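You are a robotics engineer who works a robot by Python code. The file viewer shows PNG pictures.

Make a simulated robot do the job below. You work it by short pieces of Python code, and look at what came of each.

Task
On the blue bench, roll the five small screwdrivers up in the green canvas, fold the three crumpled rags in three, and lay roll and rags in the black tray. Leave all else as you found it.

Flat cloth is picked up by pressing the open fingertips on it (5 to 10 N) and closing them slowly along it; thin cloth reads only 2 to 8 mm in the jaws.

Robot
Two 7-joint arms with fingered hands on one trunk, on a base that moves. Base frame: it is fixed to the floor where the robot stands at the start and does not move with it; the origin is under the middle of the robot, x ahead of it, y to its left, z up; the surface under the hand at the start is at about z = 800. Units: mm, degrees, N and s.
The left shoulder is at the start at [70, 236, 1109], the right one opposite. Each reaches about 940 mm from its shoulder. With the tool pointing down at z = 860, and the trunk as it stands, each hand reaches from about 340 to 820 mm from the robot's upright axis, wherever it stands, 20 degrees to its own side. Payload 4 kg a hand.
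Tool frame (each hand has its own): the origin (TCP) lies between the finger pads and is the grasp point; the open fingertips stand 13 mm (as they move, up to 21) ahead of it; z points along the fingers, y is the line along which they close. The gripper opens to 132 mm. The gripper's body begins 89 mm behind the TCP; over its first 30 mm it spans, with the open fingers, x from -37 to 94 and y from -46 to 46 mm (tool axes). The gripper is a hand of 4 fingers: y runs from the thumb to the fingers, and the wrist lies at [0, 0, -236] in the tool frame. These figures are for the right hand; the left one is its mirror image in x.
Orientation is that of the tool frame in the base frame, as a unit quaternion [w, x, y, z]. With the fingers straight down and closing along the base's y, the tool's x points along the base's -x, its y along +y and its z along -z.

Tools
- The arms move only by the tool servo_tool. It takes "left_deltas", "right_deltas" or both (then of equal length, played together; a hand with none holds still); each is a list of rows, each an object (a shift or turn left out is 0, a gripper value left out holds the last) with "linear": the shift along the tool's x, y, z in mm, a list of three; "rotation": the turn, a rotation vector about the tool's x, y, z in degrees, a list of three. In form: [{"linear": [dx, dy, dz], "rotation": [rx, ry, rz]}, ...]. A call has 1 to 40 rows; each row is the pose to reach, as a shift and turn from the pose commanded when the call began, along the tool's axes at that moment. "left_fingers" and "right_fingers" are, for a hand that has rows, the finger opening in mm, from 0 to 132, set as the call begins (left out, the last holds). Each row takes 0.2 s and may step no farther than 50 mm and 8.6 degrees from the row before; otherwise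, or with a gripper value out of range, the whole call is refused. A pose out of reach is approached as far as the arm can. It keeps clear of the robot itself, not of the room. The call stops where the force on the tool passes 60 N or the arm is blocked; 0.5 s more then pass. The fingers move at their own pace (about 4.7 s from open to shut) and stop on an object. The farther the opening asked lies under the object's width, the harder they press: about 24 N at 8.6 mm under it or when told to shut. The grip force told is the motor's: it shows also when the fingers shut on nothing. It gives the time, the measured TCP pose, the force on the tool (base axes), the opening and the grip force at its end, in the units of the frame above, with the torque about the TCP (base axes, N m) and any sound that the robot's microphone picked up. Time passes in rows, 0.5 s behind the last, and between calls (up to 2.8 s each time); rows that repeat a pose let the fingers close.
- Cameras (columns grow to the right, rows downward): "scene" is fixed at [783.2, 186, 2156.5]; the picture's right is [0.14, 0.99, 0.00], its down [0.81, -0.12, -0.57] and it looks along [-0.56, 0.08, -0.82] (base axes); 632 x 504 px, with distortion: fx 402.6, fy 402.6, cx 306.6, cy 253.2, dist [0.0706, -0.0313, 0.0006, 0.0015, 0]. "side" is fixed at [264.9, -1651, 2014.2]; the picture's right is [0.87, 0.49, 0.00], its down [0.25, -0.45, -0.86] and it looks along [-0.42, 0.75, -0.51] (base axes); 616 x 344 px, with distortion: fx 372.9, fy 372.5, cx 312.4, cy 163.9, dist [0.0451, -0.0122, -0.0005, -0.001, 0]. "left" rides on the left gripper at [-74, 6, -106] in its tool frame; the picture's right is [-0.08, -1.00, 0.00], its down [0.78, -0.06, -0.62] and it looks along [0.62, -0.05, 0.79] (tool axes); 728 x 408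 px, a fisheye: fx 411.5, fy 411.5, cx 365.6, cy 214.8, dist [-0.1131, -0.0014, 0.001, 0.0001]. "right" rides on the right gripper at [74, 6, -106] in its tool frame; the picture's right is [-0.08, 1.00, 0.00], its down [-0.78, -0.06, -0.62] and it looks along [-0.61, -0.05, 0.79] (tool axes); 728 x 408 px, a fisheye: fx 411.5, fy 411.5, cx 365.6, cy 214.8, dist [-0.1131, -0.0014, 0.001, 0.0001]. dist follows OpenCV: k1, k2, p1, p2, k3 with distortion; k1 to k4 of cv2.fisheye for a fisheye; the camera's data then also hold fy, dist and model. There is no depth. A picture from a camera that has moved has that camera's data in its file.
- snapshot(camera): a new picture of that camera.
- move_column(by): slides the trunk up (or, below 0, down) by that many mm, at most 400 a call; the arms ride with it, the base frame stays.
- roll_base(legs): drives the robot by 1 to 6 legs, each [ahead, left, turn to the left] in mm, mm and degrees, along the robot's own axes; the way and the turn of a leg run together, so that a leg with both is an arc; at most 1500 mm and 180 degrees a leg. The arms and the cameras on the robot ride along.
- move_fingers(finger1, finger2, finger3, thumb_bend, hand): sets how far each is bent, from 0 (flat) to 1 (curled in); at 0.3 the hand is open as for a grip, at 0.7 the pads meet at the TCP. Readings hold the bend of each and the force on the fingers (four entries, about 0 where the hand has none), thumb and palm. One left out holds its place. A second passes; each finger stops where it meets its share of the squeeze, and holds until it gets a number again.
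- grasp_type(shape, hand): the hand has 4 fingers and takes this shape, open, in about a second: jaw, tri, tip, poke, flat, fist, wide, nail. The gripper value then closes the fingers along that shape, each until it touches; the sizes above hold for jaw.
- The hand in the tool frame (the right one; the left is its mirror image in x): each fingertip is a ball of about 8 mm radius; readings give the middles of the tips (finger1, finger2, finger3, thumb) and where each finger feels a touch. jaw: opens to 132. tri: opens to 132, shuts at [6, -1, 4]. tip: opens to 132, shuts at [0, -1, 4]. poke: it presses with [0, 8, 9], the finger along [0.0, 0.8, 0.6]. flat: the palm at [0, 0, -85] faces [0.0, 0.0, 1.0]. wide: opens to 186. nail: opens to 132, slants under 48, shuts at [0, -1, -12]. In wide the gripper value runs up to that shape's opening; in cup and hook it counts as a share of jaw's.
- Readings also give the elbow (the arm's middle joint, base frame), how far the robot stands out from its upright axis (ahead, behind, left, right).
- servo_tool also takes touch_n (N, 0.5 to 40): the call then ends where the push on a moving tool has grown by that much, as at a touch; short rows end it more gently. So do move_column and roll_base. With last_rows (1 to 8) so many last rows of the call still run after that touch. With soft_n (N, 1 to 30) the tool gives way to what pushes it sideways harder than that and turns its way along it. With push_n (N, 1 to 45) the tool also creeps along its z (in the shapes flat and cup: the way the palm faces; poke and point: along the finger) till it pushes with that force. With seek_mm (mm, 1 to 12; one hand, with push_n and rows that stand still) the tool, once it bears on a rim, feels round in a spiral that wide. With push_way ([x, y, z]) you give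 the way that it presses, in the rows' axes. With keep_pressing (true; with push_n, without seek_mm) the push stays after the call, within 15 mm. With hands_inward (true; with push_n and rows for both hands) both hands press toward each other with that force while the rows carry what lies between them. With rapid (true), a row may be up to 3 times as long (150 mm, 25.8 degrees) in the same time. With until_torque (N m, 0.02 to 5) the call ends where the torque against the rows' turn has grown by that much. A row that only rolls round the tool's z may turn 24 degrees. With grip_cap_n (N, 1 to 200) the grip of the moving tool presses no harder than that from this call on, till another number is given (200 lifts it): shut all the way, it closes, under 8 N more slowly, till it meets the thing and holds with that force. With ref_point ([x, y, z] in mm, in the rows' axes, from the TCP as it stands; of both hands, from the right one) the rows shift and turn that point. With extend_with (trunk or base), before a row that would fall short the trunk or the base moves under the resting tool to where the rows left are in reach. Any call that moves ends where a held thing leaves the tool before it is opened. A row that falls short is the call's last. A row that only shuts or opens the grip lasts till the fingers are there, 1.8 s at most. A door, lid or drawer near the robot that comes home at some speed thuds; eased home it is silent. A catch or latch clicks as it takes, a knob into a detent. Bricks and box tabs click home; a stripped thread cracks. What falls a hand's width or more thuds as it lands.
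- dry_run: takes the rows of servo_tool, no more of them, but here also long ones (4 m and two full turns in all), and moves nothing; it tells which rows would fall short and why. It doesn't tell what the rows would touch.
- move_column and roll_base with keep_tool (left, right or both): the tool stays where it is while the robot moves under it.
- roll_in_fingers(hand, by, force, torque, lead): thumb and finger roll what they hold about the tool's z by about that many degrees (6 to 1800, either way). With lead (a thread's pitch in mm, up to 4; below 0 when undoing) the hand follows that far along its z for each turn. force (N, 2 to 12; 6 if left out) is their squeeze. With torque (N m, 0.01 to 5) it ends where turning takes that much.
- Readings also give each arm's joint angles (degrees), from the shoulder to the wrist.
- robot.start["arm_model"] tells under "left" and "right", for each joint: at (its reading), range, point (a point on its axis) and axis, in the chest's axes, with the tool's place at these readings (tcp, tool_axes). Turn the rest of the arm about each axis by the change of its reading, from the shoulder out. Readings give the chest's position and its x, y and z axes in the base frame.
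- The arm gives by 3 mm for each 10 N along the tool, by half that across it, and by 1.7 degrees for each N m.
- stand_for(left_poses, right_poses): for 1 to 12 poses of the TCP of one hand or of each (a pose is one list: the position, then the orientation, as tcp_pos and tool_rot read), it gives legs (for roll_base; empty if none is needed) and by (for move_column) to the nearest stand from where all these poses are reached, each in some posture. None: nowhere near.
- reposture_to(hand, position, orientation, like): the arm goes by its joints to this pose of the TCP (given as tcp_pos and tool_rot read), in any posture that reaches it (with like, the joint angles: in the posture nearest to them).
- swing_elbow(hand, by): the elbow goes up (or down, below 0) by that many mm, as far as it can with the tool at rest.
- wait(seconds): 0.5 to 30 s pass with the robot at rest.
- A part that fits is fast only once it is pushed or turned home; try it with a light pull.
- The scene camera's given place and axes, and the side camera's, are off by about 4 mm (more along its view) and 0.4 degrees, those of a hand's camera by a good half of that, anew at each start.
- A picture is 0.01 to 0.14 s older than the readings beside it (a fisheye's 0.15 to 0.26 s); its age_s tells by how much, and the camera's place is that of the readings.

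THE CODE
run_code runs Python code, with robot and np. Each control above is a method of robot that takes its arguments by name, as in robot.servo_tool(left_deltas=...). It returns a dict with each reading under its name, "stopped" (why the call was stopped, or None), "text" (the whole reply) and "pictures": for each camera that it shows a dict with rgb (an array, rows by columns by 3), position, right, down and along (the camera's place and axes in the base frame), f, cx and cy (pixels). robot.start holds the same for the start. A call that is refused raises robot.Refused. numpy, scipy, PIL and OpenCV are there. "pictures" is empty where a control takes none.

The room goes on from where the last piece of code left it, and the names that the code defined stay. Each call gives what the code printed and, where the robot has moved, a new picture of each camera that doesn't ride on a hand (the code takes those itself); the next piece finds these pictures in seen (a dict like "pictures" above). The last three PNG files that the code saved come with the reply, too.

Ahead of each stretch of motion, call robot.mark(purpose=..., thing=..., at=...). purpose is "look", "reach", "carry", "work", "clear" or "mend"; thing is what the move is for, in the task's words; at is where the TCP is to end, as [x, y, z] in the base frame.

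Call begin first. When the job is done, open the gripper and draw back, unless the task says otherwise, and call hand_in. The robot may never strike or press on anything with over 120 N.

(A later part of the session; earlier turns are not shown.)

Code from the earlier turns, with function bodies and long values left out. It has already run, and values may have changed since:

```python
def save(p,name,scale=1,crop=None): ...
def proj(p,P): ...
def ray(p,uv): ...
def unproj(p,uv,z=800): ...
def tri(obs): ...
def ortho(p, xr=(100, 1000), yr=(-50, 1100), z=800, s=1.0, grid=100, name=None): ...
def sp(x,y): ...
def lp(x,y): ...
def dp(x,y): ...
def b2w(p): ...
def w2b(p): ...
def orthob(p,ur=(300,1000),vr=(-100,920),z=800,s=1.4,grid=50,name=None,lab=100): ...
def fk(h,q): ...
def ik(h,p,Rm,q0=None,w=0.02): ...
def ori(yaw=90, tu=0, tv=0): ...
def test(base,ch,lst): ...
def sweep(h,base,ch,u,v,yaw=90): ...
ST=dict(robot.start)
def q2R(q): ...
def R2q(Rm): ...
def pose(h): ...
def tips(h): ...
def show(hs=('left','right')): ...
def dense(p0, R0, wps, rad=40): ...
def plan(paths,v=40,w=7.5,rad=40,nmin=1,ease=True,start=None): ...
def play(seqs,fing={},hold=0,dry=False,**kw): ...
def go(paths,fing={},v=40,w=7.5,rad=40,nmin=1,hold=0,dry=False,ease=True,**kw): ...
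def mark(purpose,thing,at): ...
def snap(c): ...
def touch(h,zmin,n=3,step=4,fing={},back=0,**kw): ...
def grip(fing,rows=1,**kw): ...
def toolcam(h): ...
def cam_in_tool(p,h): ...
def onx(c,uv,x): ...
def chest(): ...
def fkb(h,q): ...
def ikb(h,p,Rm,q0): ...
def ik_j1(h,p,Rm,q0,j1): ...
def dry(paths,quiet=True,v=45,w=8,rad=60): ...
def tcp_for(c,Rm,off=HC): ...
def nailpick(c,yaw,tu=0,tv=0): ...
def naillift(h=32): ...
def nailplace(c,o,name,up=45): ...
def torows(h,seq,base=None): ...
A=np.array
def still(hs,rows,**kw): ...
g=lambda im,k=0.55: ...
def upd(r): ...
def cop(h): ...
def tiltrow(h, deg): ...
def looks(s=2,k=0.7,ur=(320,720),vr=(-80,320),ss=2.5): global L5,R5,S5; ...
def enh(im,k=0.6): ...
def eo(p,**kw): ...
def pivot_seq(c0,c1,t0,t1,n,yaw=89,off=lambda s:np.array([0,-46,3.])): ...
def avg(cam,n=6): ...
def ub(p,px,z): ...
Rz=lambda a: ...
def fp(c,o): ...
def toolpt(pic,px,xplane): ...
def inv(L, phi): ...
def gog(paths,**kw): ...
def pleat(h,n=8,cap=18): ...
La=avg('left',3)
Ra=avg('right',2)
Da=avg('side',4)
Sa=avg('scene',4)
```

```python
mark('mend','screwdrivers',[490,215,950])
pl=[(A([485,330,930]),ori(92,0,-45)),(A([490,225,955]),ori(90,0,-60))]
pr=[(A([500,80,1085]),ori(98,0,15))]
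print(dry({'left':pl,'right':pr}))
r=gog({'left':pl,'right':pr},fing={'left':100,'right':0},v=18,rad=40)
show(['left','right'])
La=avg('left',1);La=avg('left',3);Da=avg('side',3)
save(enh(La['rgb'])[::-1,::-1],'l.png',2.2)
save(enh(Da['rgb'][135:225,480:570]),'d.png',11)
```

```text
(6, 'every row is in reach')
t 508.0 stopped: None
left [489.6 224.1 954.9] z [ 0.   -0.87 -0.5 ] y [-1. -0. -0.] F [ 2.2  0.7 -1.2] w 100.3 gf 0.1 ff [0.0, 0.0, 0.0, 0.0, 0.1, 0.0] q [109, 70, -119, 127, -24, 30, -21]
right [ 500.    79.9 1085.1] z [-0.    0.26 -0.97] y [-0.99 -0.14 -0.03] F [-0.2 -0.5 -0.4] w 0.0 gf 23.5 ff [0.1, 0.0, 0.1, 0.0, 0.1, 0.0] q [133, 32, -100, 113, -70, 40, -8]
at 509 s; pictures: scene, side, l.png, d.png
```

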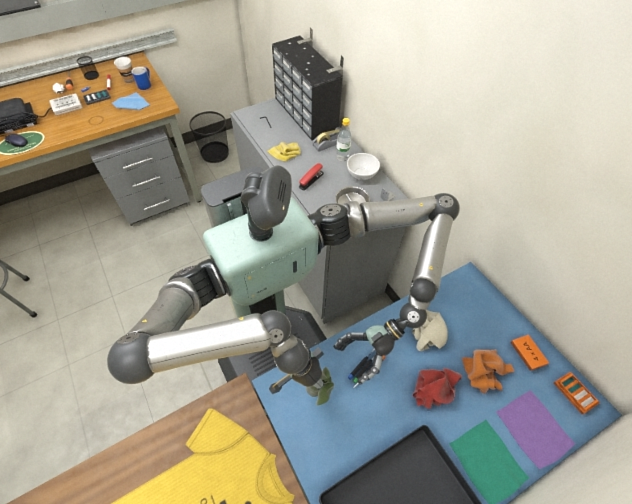

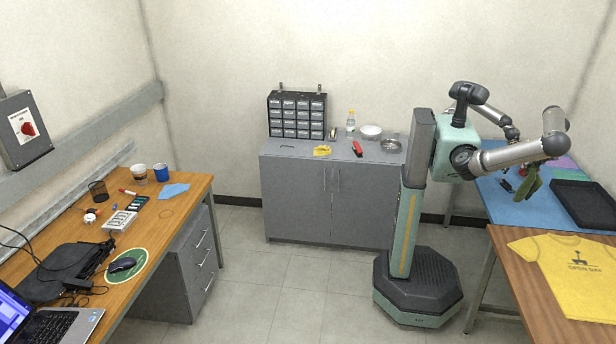

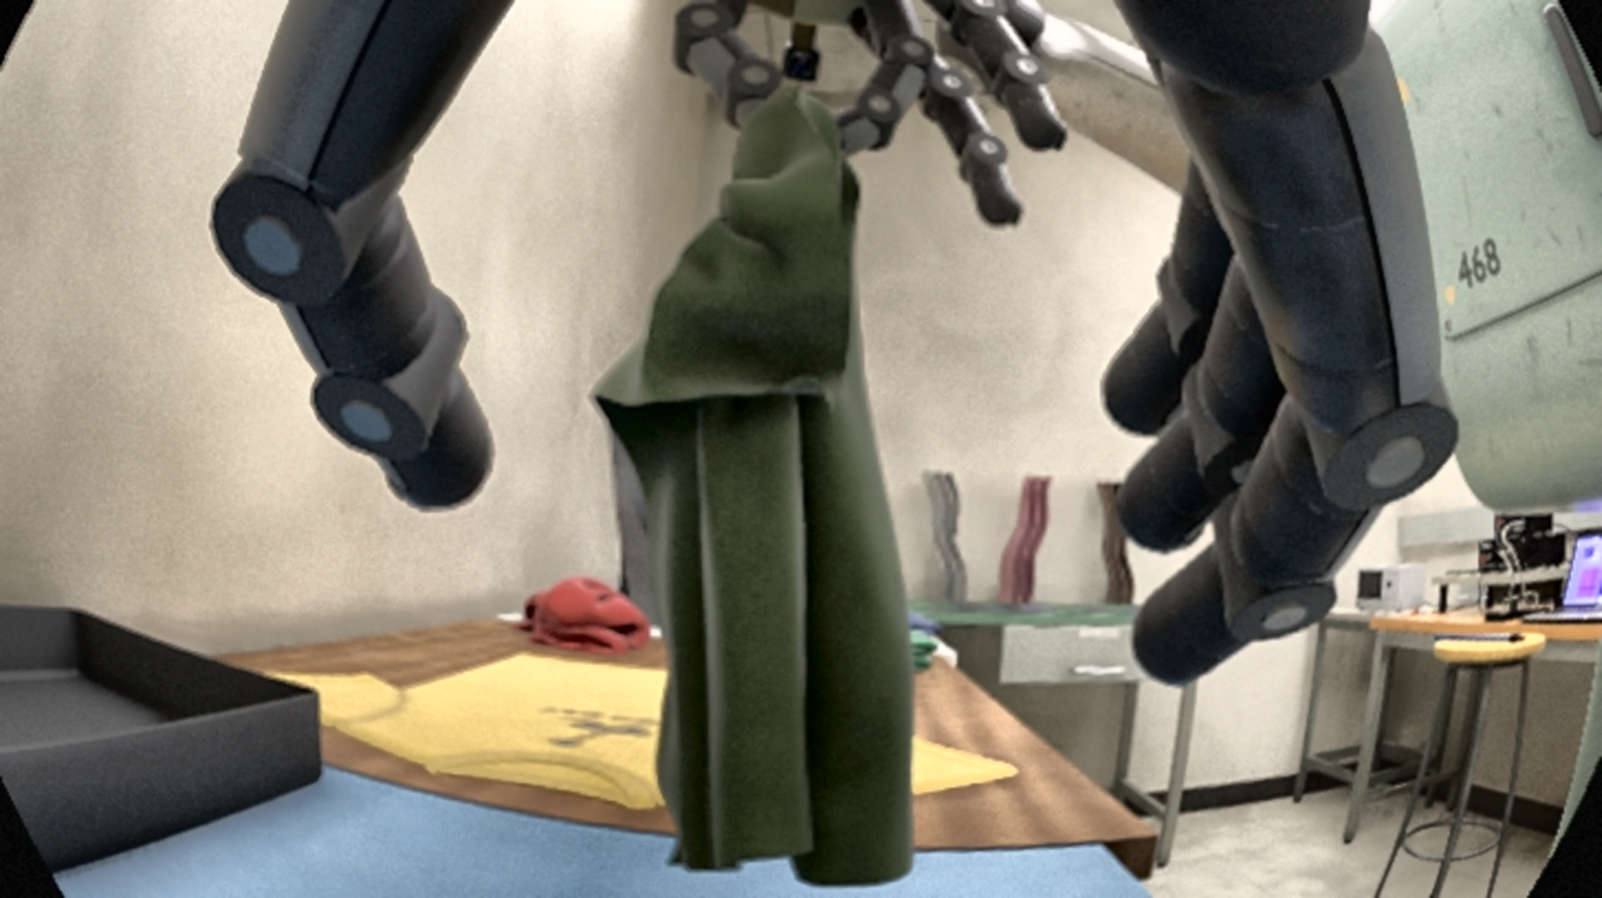

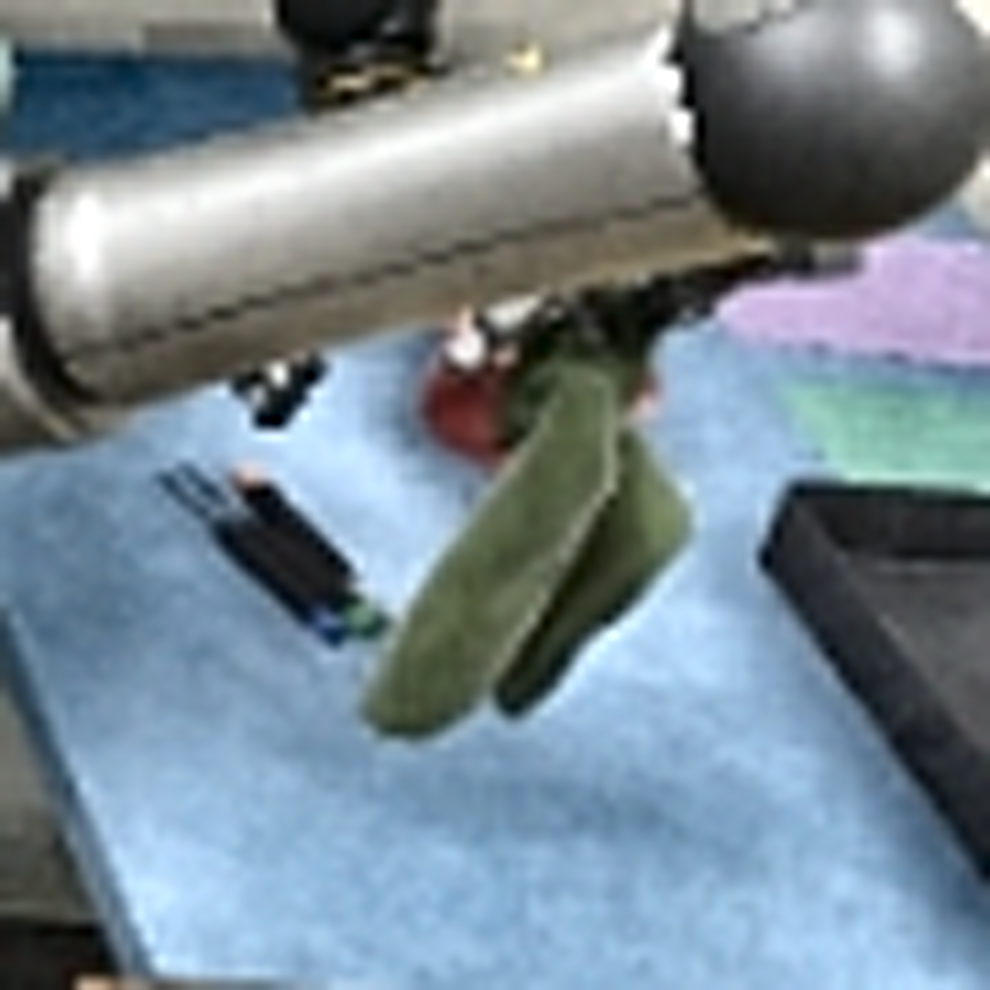

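```python
snap('left');snap('scene')
La=avg('left',3);Ra=avg('right',3);Sa=avg('scene',3);Da=avg('side',3)
save(np.vstack([enh(La['rgb'])[::-1,::-1],enh(Ra['rgb'])]),'lr.png',2)
save(eo(Sa,ur=(330,1000),vr=(-70,720),z=810,s=1.5,grid=50),'a.png')
save(enh(Da['rgb'][115:255,440:600]),'d.png',6)
show(['left','right'])
import inspect
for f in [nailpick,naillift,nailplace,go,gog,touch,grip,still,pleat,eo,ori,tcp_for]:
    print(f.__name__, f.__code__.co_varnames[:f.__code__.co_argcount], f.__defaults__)
```

```text
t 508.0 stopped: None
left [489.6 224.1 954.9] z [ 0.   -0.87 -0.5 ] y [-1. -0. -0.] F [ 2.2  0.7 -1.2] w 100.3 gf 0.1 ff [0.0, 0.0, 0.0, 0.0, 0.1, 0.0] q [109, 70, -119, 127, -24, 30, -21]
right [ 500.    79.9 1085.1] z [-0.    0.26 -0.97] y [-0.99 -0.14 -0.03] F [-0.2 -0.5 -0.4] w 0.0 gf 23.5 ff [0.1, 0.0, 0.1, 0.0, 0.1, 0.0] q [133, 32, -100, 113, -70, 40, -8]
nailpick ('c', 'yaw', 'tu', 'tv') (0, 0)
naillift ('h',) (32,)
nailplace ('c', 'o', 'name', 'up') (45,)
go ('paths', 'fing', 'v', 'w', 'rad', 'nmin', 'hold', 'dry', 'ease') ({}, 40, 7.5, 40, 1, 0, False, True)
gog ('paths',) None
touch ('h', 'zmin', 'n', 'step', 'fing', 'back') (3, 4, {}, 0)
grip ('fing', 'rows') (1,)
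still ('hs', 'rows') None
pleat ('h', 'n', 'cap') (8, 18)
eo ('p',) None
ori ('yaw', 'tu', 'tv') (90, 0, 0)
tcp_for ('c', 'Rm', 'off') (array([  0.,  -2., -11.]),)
at 509 s; pictures: lr.png, a.png, d.png
```

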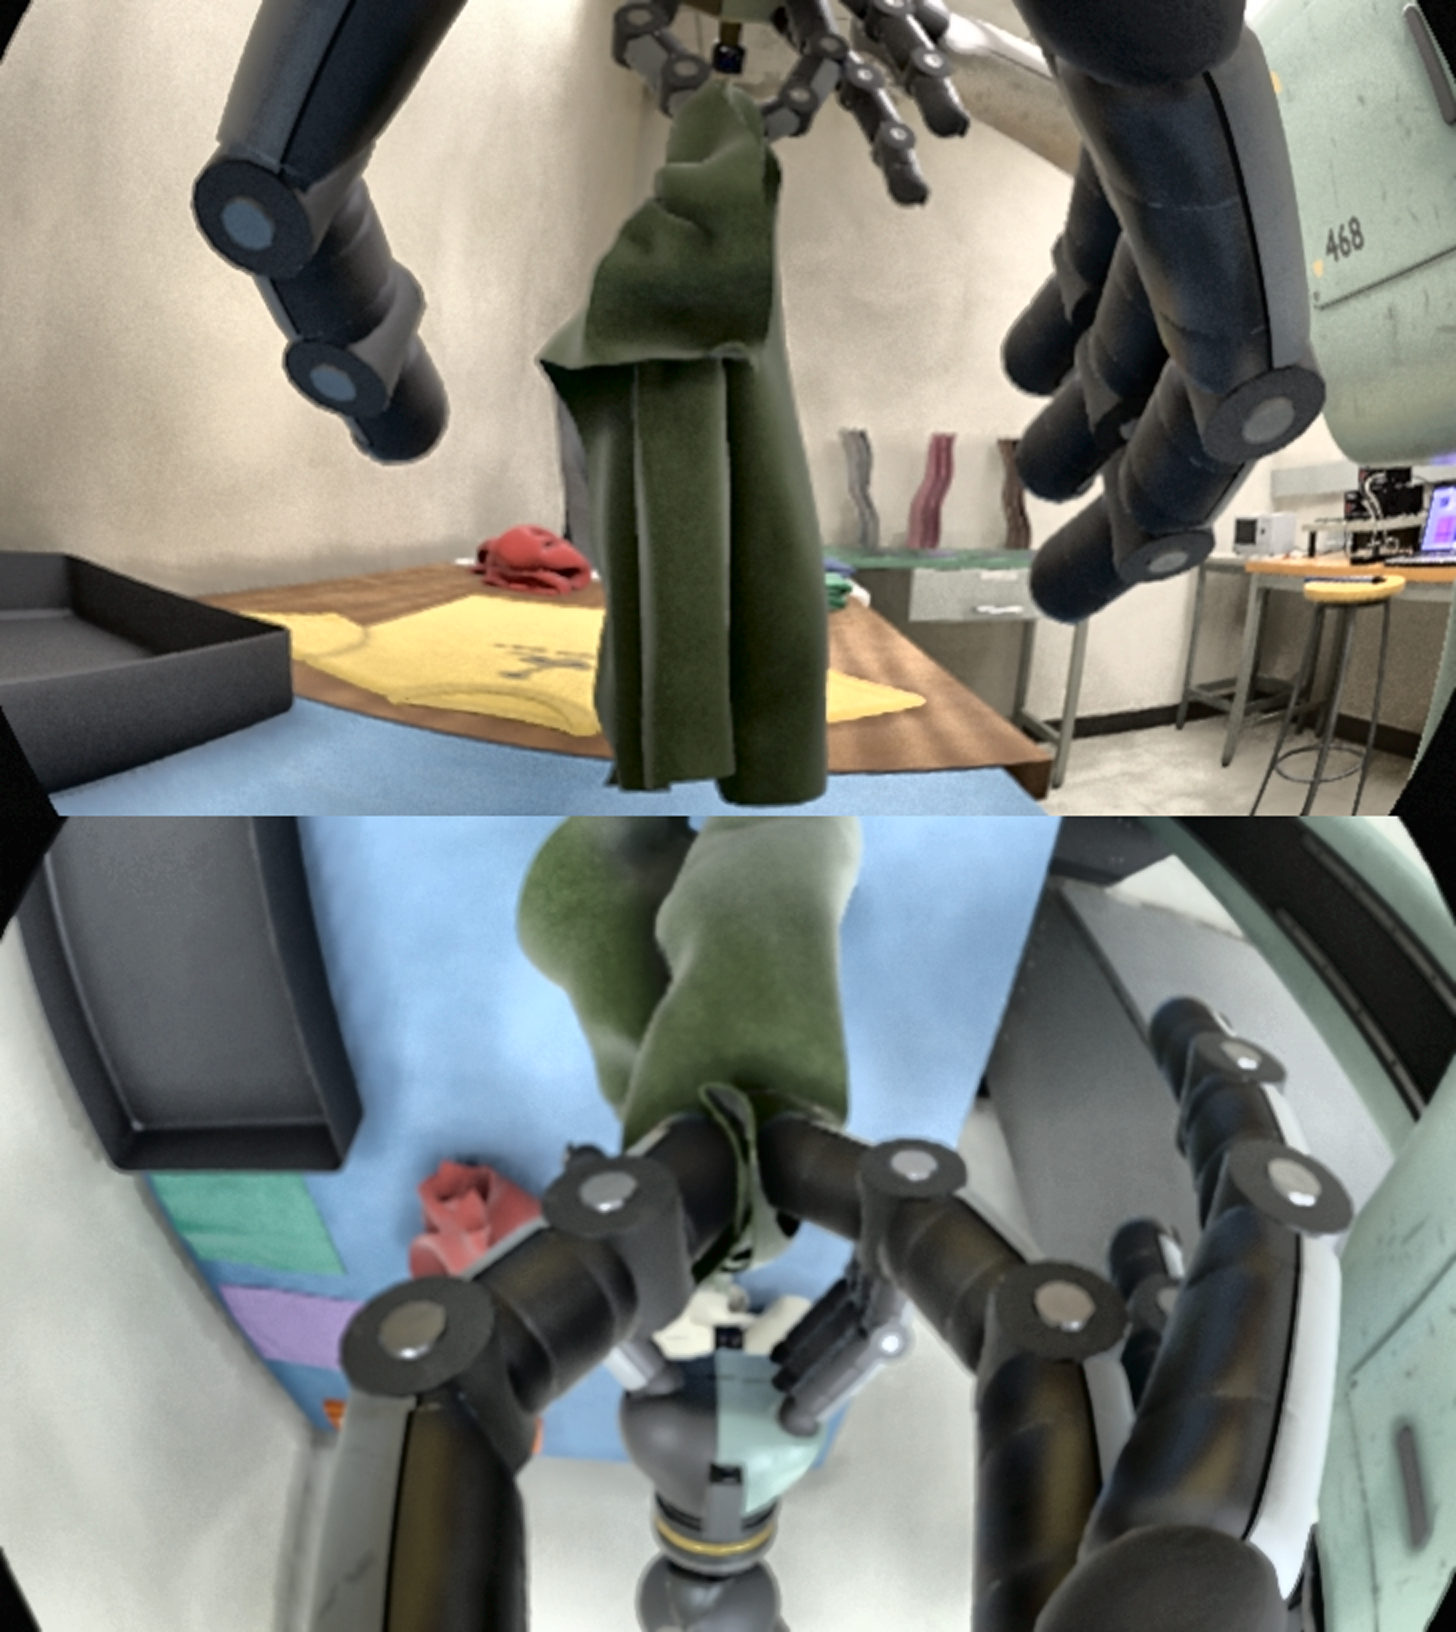

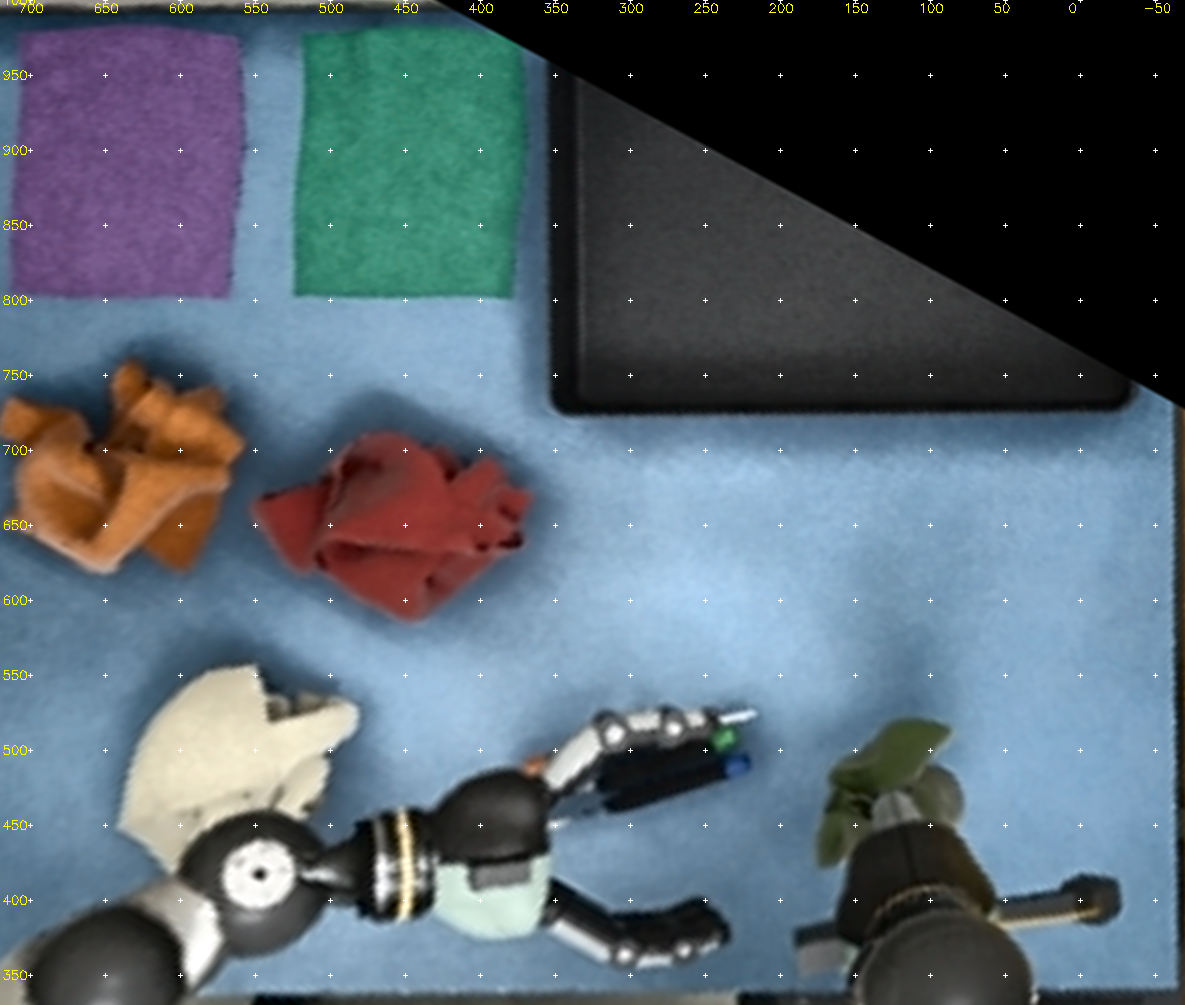

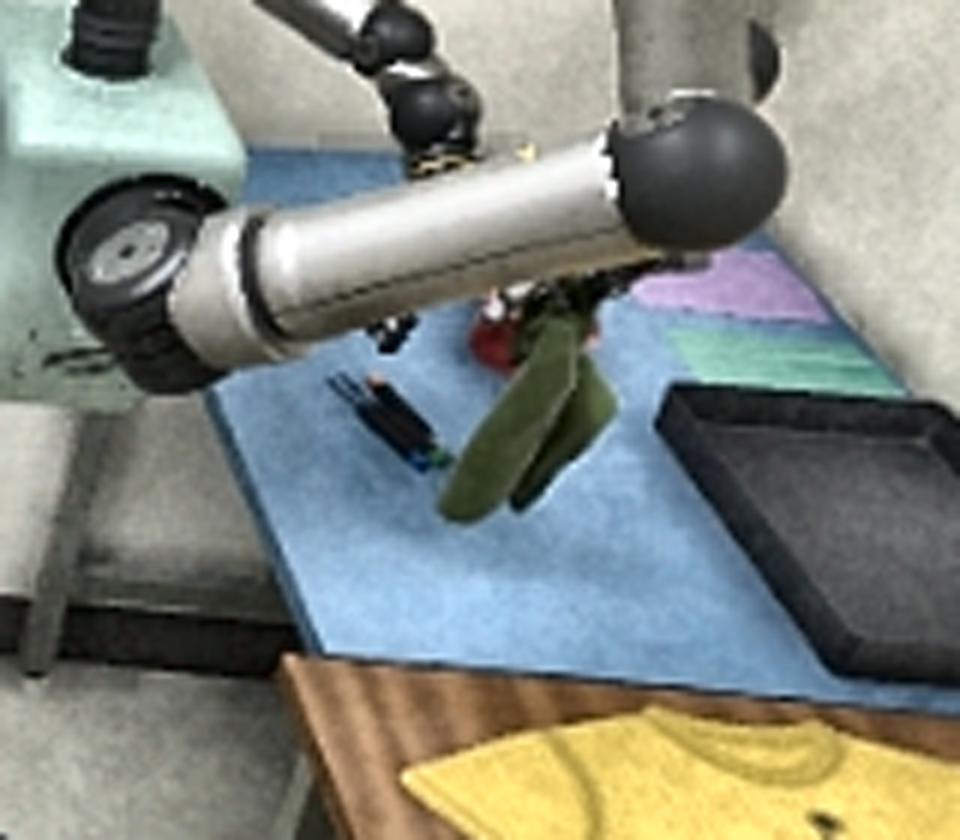

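```python
La=avg('left',6);Sa=avg('scene',6);Da=avg('side',6);Ra=avg('right',4)
Li=La['rgb'][::-1,::-1]
def gam(im,g=0.55):
    return (255*(np.clip(im/255.,0,1)**g)).astype(np.uint8)
save(gam(Li[20:408,250:430]),'l.png',4)
p=proj(Sa,b2w(A([500,100,980])));print(p)
x,y=np.round(A(p).ravel()[:2]).astype(int)
save(gam(Sa['rgb'][y-40:y+40,x-40:x+40],0.7),'s.png',12);print(x-40,y-40)
p=proj(Da,b2w(A([500,100,980])));print(p)
x,y=np.round(A(p).ravel()[:2]).astype(int)
save(gam(Da['rgb'][y-30:y+35,x-30:x+30],0.7),'d.png',14);print(x-30,y-30)
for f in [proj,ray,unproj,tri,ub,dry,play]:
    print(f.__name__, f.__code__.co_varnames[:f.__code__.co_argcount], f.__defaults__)
```

```text
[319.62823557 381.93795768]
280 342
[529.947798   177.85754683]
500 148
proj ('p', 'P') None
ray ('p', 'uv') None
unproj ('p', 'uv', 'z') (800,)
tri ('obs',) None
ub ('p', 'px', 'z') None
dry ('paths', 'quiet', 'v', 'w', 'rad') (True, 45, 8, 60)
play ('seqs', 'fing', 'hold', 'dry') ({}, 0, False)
at 509 s; pictures: l.png, s.png, d.png
```

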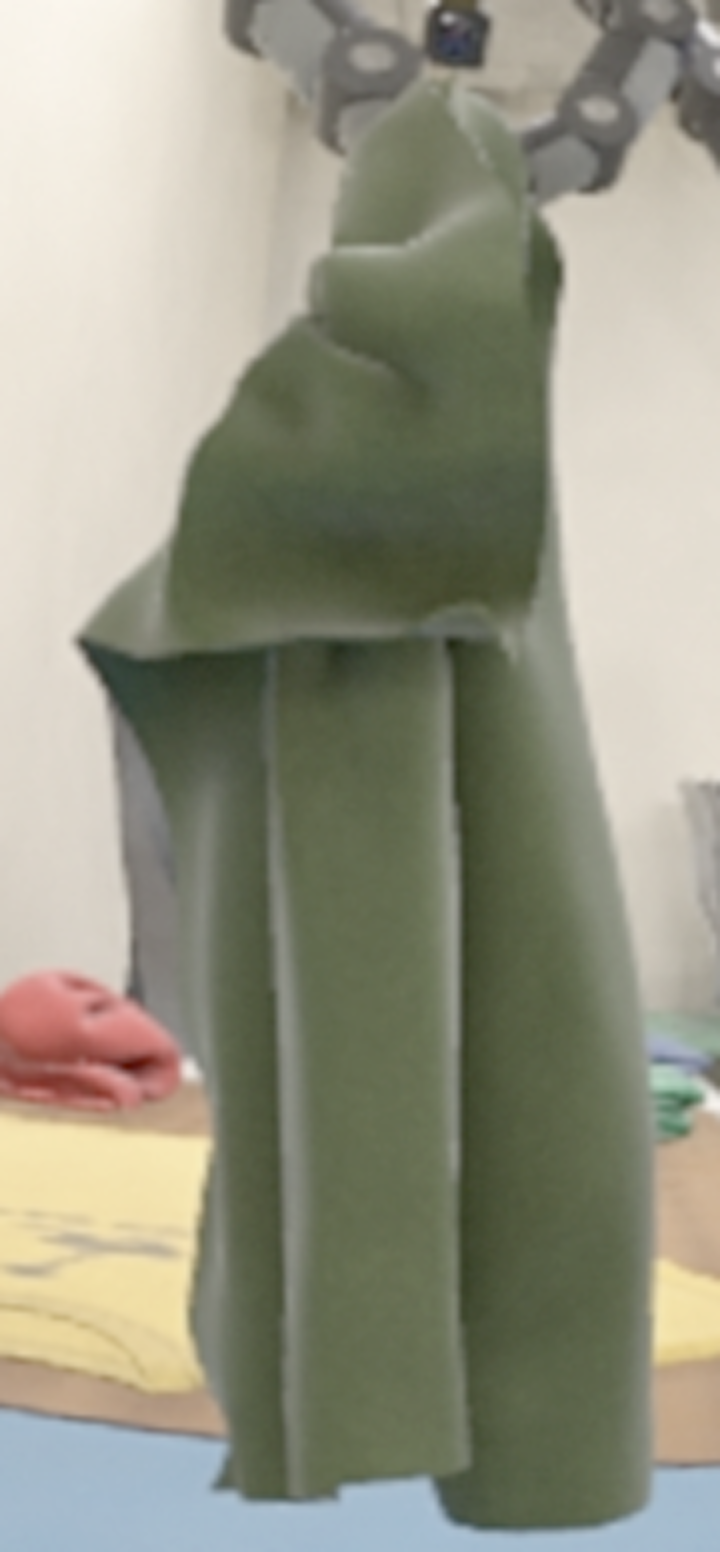

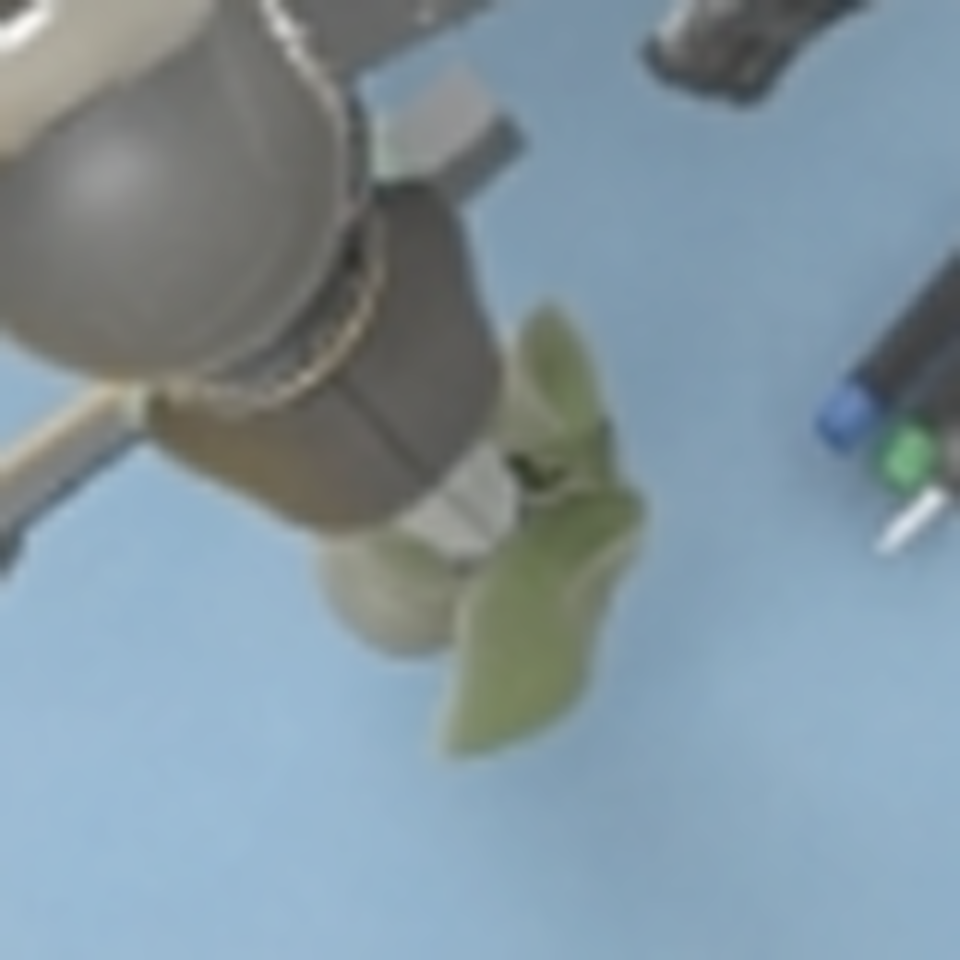

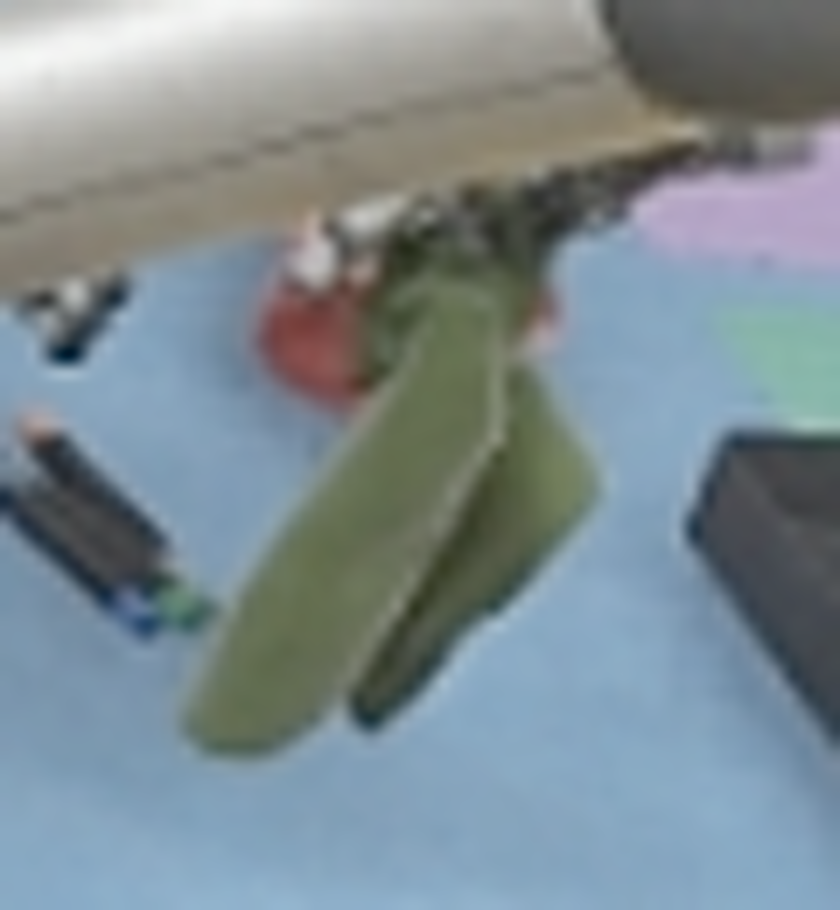

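```python
def lz(x,y,x0=250,y0=20,s=4): return (727-(x0+x/s-0.5),407-(y0+y/s-0.5))
def sz(x,y,x0=280,y0=342,s=12): return (x0+x/s-0.5,y0+y/s-0.5)
def T(obs):
    r=tri(obs)
    if isinstance(r,tuple): return np.round(w2b(r[0]),1),r[1:]
    return np.round(w2b(r),1)
print('corner',T([(La,lz(512,645)),(Sa,sz(548,305))]))
print('fold',T([(La,lz(78,640)),(Sa,sz(455,755))]))
print('fold side',T([(La,lz(78,640)),(Da,sz(600,485,500,148,14))]))
print('mid',T([(La,lz(165,640)),(Sa,sz(640,520))]))
print('bottom far',T([(La,lz(220,1490)),(Da,sz(370,725,500,148,14))]))
print('tube bottom',T([(La,lz(540,1520)),(Da,sz(240,750,500,148,14))]))
print(cop('left'))
```

```text
corner (array([478.7, 135.2, 982.9]), ([array([-13.3,   3. ]), array([1.1, 2.4])],))
fold (array([559.2,  63.2, 990.4]), ([array([-8.9,  0.7]), array([1.7, 1.9])],))
fold side (array([556.2,  82.2, 979.4]), ([array([ -5.1, -10.8]), array([ 1.1, -1.3])],))
mid (array([530. , 129.6, 980.5]), ([array([-7.5,  0.8]), array([1. , 1.2])],))
bottom far (array([521.8, 105.9, 845.8]), ([array([-2.6, -1.9]), array([ 0.4, -0.1])],))
tube bottom (array([471.4,  89.4, 839.8]), ([array([ 0., -0.]), array([-0., -0.])],))
(array([ 2.2,  0.7, -1.2]), array([-0.225,  0.194, -0.32 ]), array([-1945., -2249.]))
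at 509 s; pictures: none, as the robot has not moved
```

```python
pr,Rr=pose('right')
print(Rz(30))
Rr2=Rz(-32)@ori(98,0,15)
P0=A([500,80,1085.])
cn=P0+Rz(-32)@(A([482,135,980.])-P0); print(cn)
Rl=Rz(30)@ori(90,0,-60)
pre=cn+A([0,0,12])-55*A([0.5,-0.866,0])
print(pre)
print(dry({'left':[(pre,Rl)],'right':[(P0,Rr2)]}))
```

```text
[[ 0.8660254 -0.5        0.       ]
 [ 0.5        0.8660254  0.       ]
 [ 0.         0.         1.       ]]
[513.8806938  136.18119204 980.        ]
[486.3806938  183.81119204 992.        ]
(5, 'left hand would fall short: row 5 (row 5: joint 4 at its end (1 is at the shoulder); short by 10.0 mm and 6.0 degrees; the last pose is in reach with the trunk moved by 100.0 mm; with extend_with the robot looks for a place from which the rows are in reach)')
at 509 s; pictures: scene, side
```

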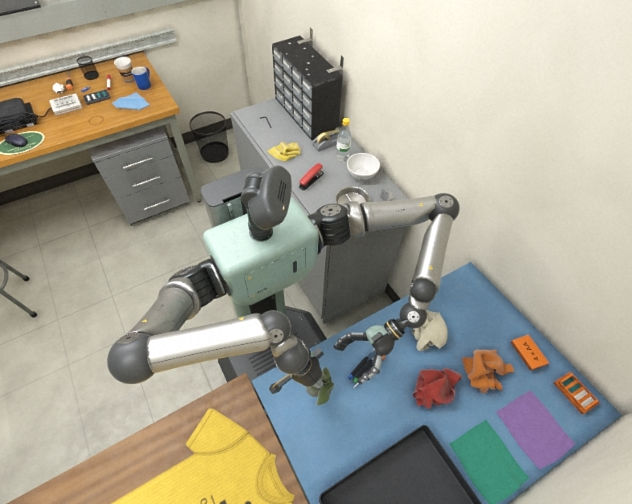

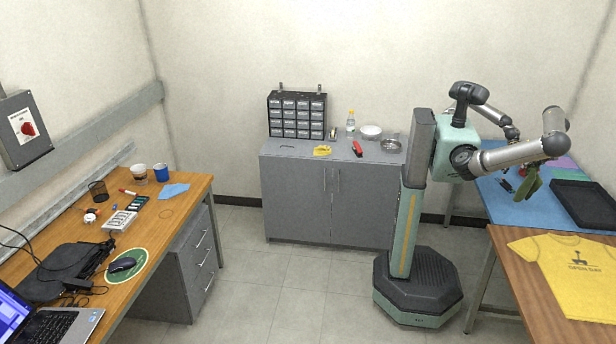

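```python
aR=-48; aL=14
Rr2=Rz(aR)@ori(98,0,15)
P1=A([520,75,1085.])
cn=P1+Rz(aR)@(A([482,135,980.])-P0); print(cn)
Rl=Rz(aL)@ori(90,0,-60)
ap=Rz(aL)@A([0,-1.,0])
pre=cn+A([0,0,12])-50*ap
d=dry({'left':[(pre,Rl)],'right':[(P1,Rr2)]});print(d)
if 'short' not in str(d):
    mark('mend','green canvas: take its free corner to open it and free two screwdrivers',pre)
    upd(robot.grasp_type(shape='tip',hand='left'))
    gog({'left':[(pre,Rl)],'right':[(P1,Rr2)]},fing={'left':36},v=12,w=4,hold=2)
    snap('left');La=avg('left',3);Ra=avg('right',2);Sa=avg('scene',4);Da=avg('side',3)
    save(np.vstack([gam(La['rgb'],0.65)[::-1,::-1],gam(Ra['rgb'],0.65)]),'lr.png',2)
    p=proj(Sa,b2w(cn));x,y=np.round(A(p).ravel()[:2]).astype(int)
    save(gam(Sa['rgb'][y-40:y+40,x-40:x+40],0.7),'s.png',12);print(x-40,y-40)
    show(['left','right']);print(tips('left'))
```

```text
[548.82861449 125.17879021 980.        ]
(7, 'every row is in reach')
296 353
t 512.9 stopped: None
left [536.6 173.4 991.5] z [ 0.21 -0.84 -0.5 ] y [-0.97 -0.24  0.01] F [ 1.8  1.2 -1.2] w 37.2 gf 0.1 ff [0.1, 0.0, 0.1, 0.0, 0.1, 0.0] q [109, 64, -113, 129, -20, 12, -4]
right [ 520.1   74.1 1085. ] z [ 0.2   0.17 -0.97] y [-0.76  0.65 -0.04] F [-0.5 -0.5  0.4] w 0.0 gf 23.8 ff [0.0, 0.0, 0.1, 0.0, 0.1, 0.0] q [137, 30, -102, 117, -70, 30, 43]
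[[ 431.7838219   170.00785531  978.14523949]
 [ 512.73072673  162.43841949  989.52250808]
 [ 439.10196476  146.34196452 1017.67067938]
 [ 563.45903252  176.83954072  989.68590597]]
at 514 s; pictures: scene, side, lr.png, s.png
```

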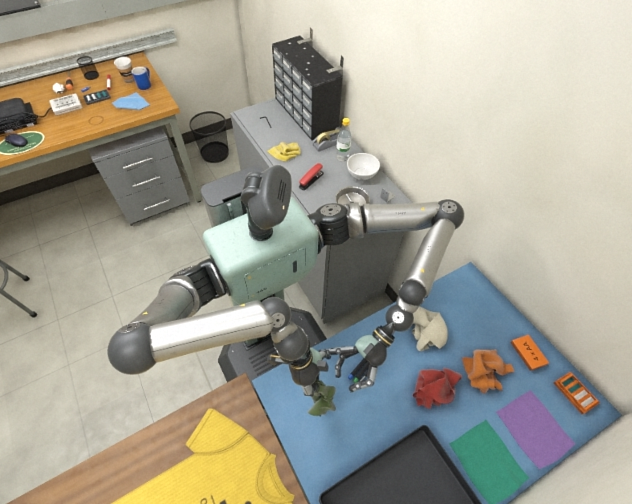

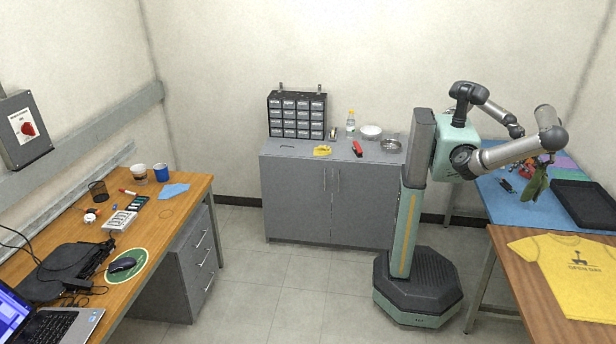

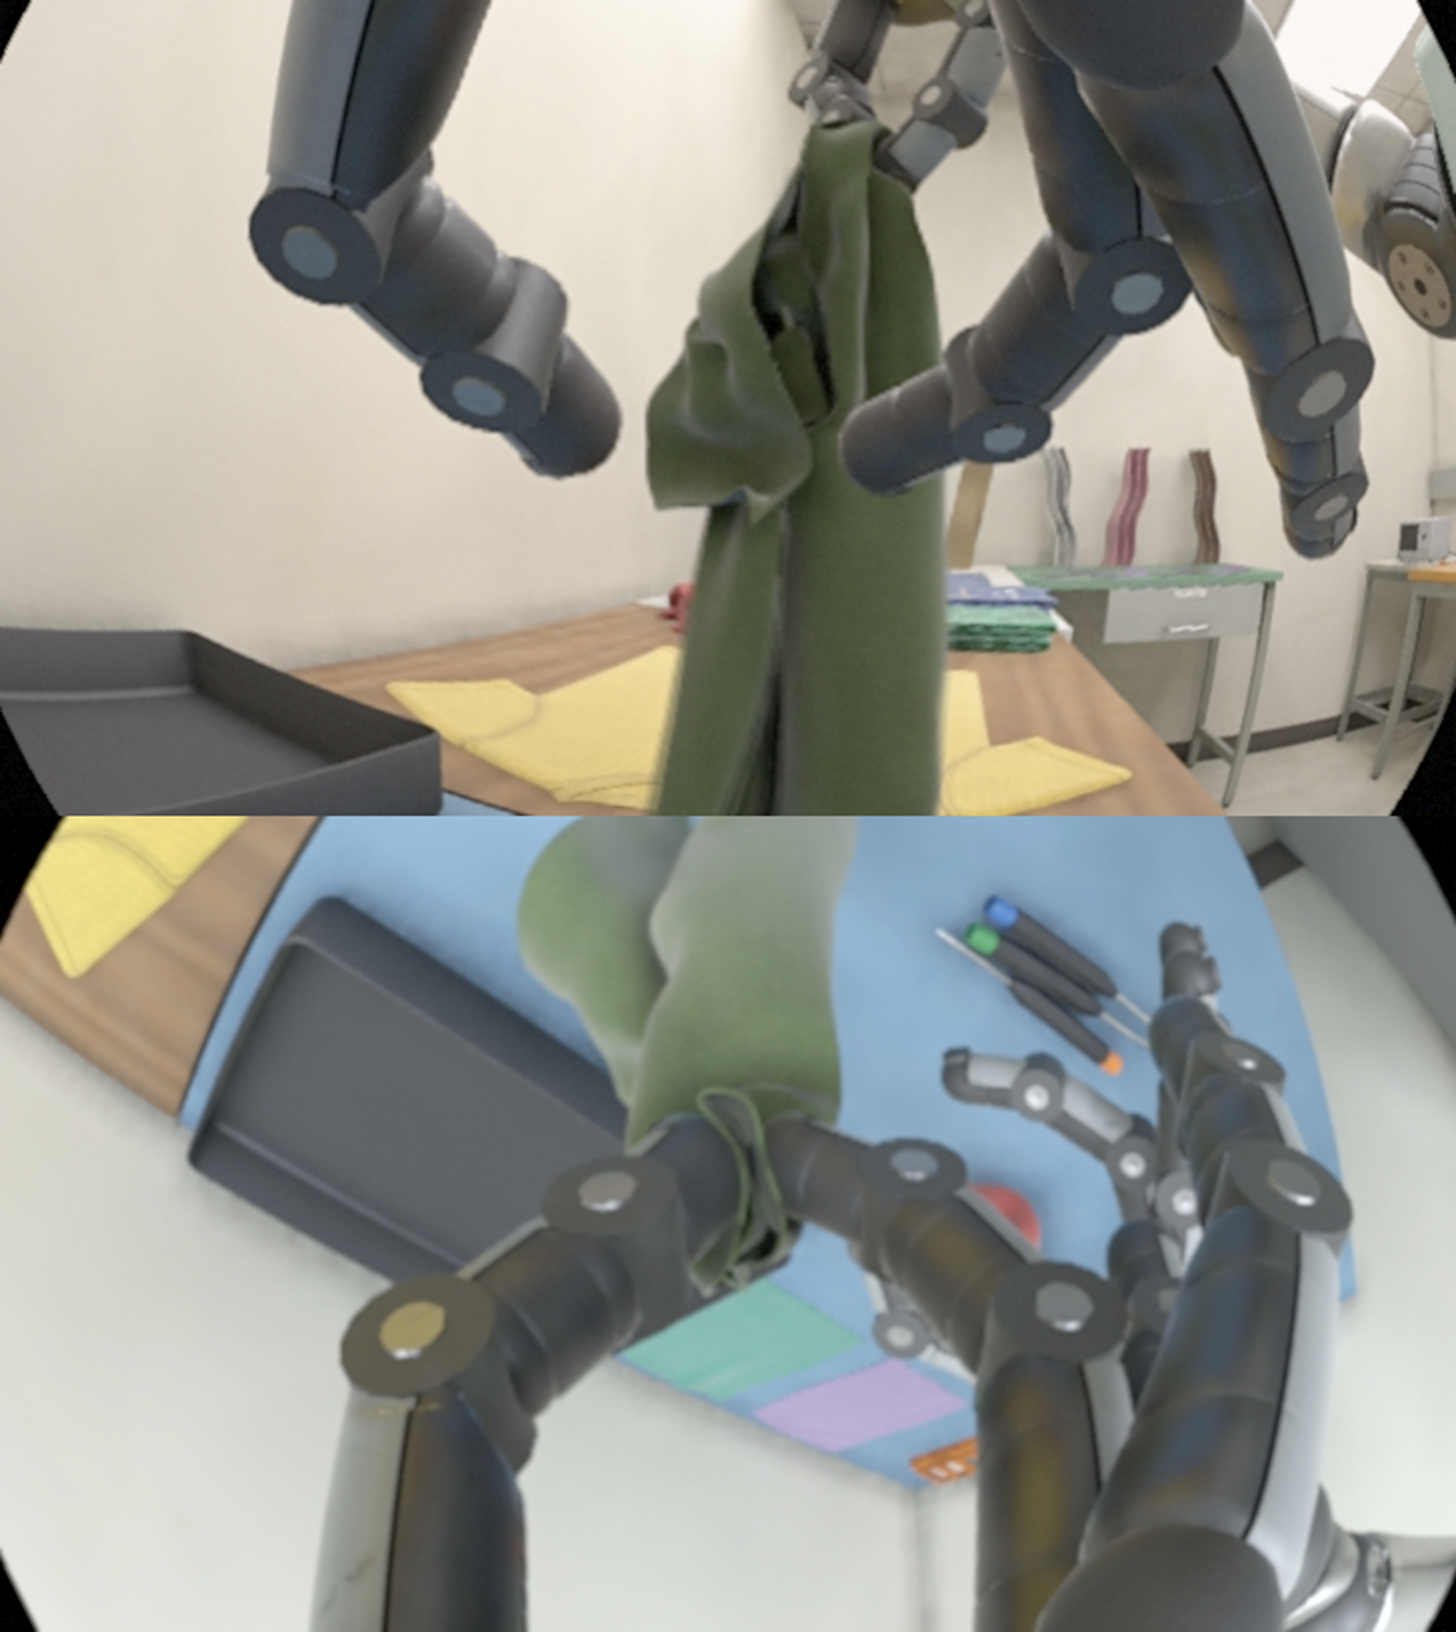

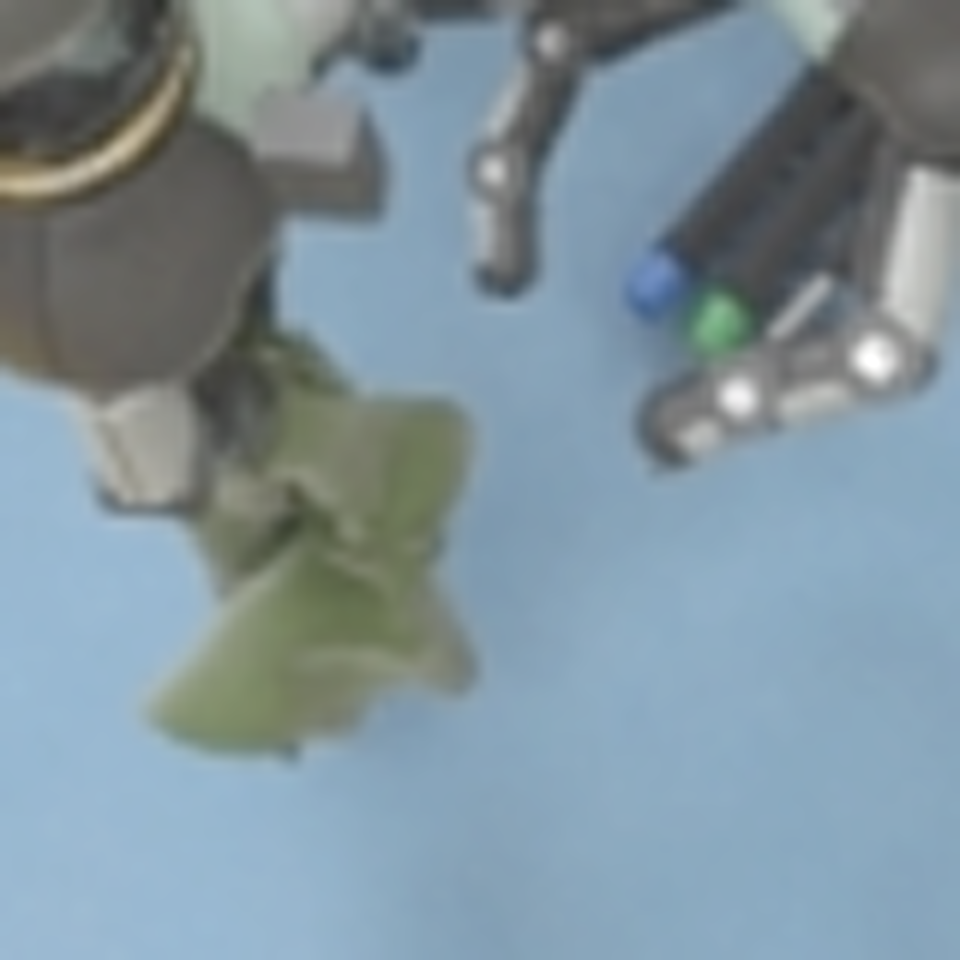

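```python
def l2(x,y): return (727-(x/2-0.5),407-(y/2-0.5))
def to2(p): p=A(p).ravel(); return np.round([(727-p[0]+0.5)*2,(407-p[1]+0.5)*2])
print(to2(proj(La,b2w(cn))))
for t in tips('left'): print(to2(proj(La,b2w(t))))
print('corner',T([(La,l2(755,520)),(Sa,sz(465,420,296,353))]))
print('bulge',T([(La,l2(808,460)),(Sa,sz(430,400,296,353))]))
print('left',T([(La,l2(655,505)),(Sa,sz(470,685,296,353))]))
Li=La['rgb'][::-1,::-1]
save(gam(Li[50:290,300:490],0.55),'l.png',6)
```

```text
[724. 502.]
[1316.  525.]
[877. 453.]
[1242.  324.]
[556. 430.]
corner (array([536.9, 130. , 977.3]), ([array([-8.5,  0.9]), array([0.9, 1. ])],))
bulge (array([530. , 121.9, 990.5]), ([array([-3.7,  0.6]), array([0.4, 0.5])],))
left (array([580.5,  97.1, 977.3]), ([array([ 9.1, -0.2]), array([-1.3, -1.2])],))
at 514 s; pictures: l.png
```

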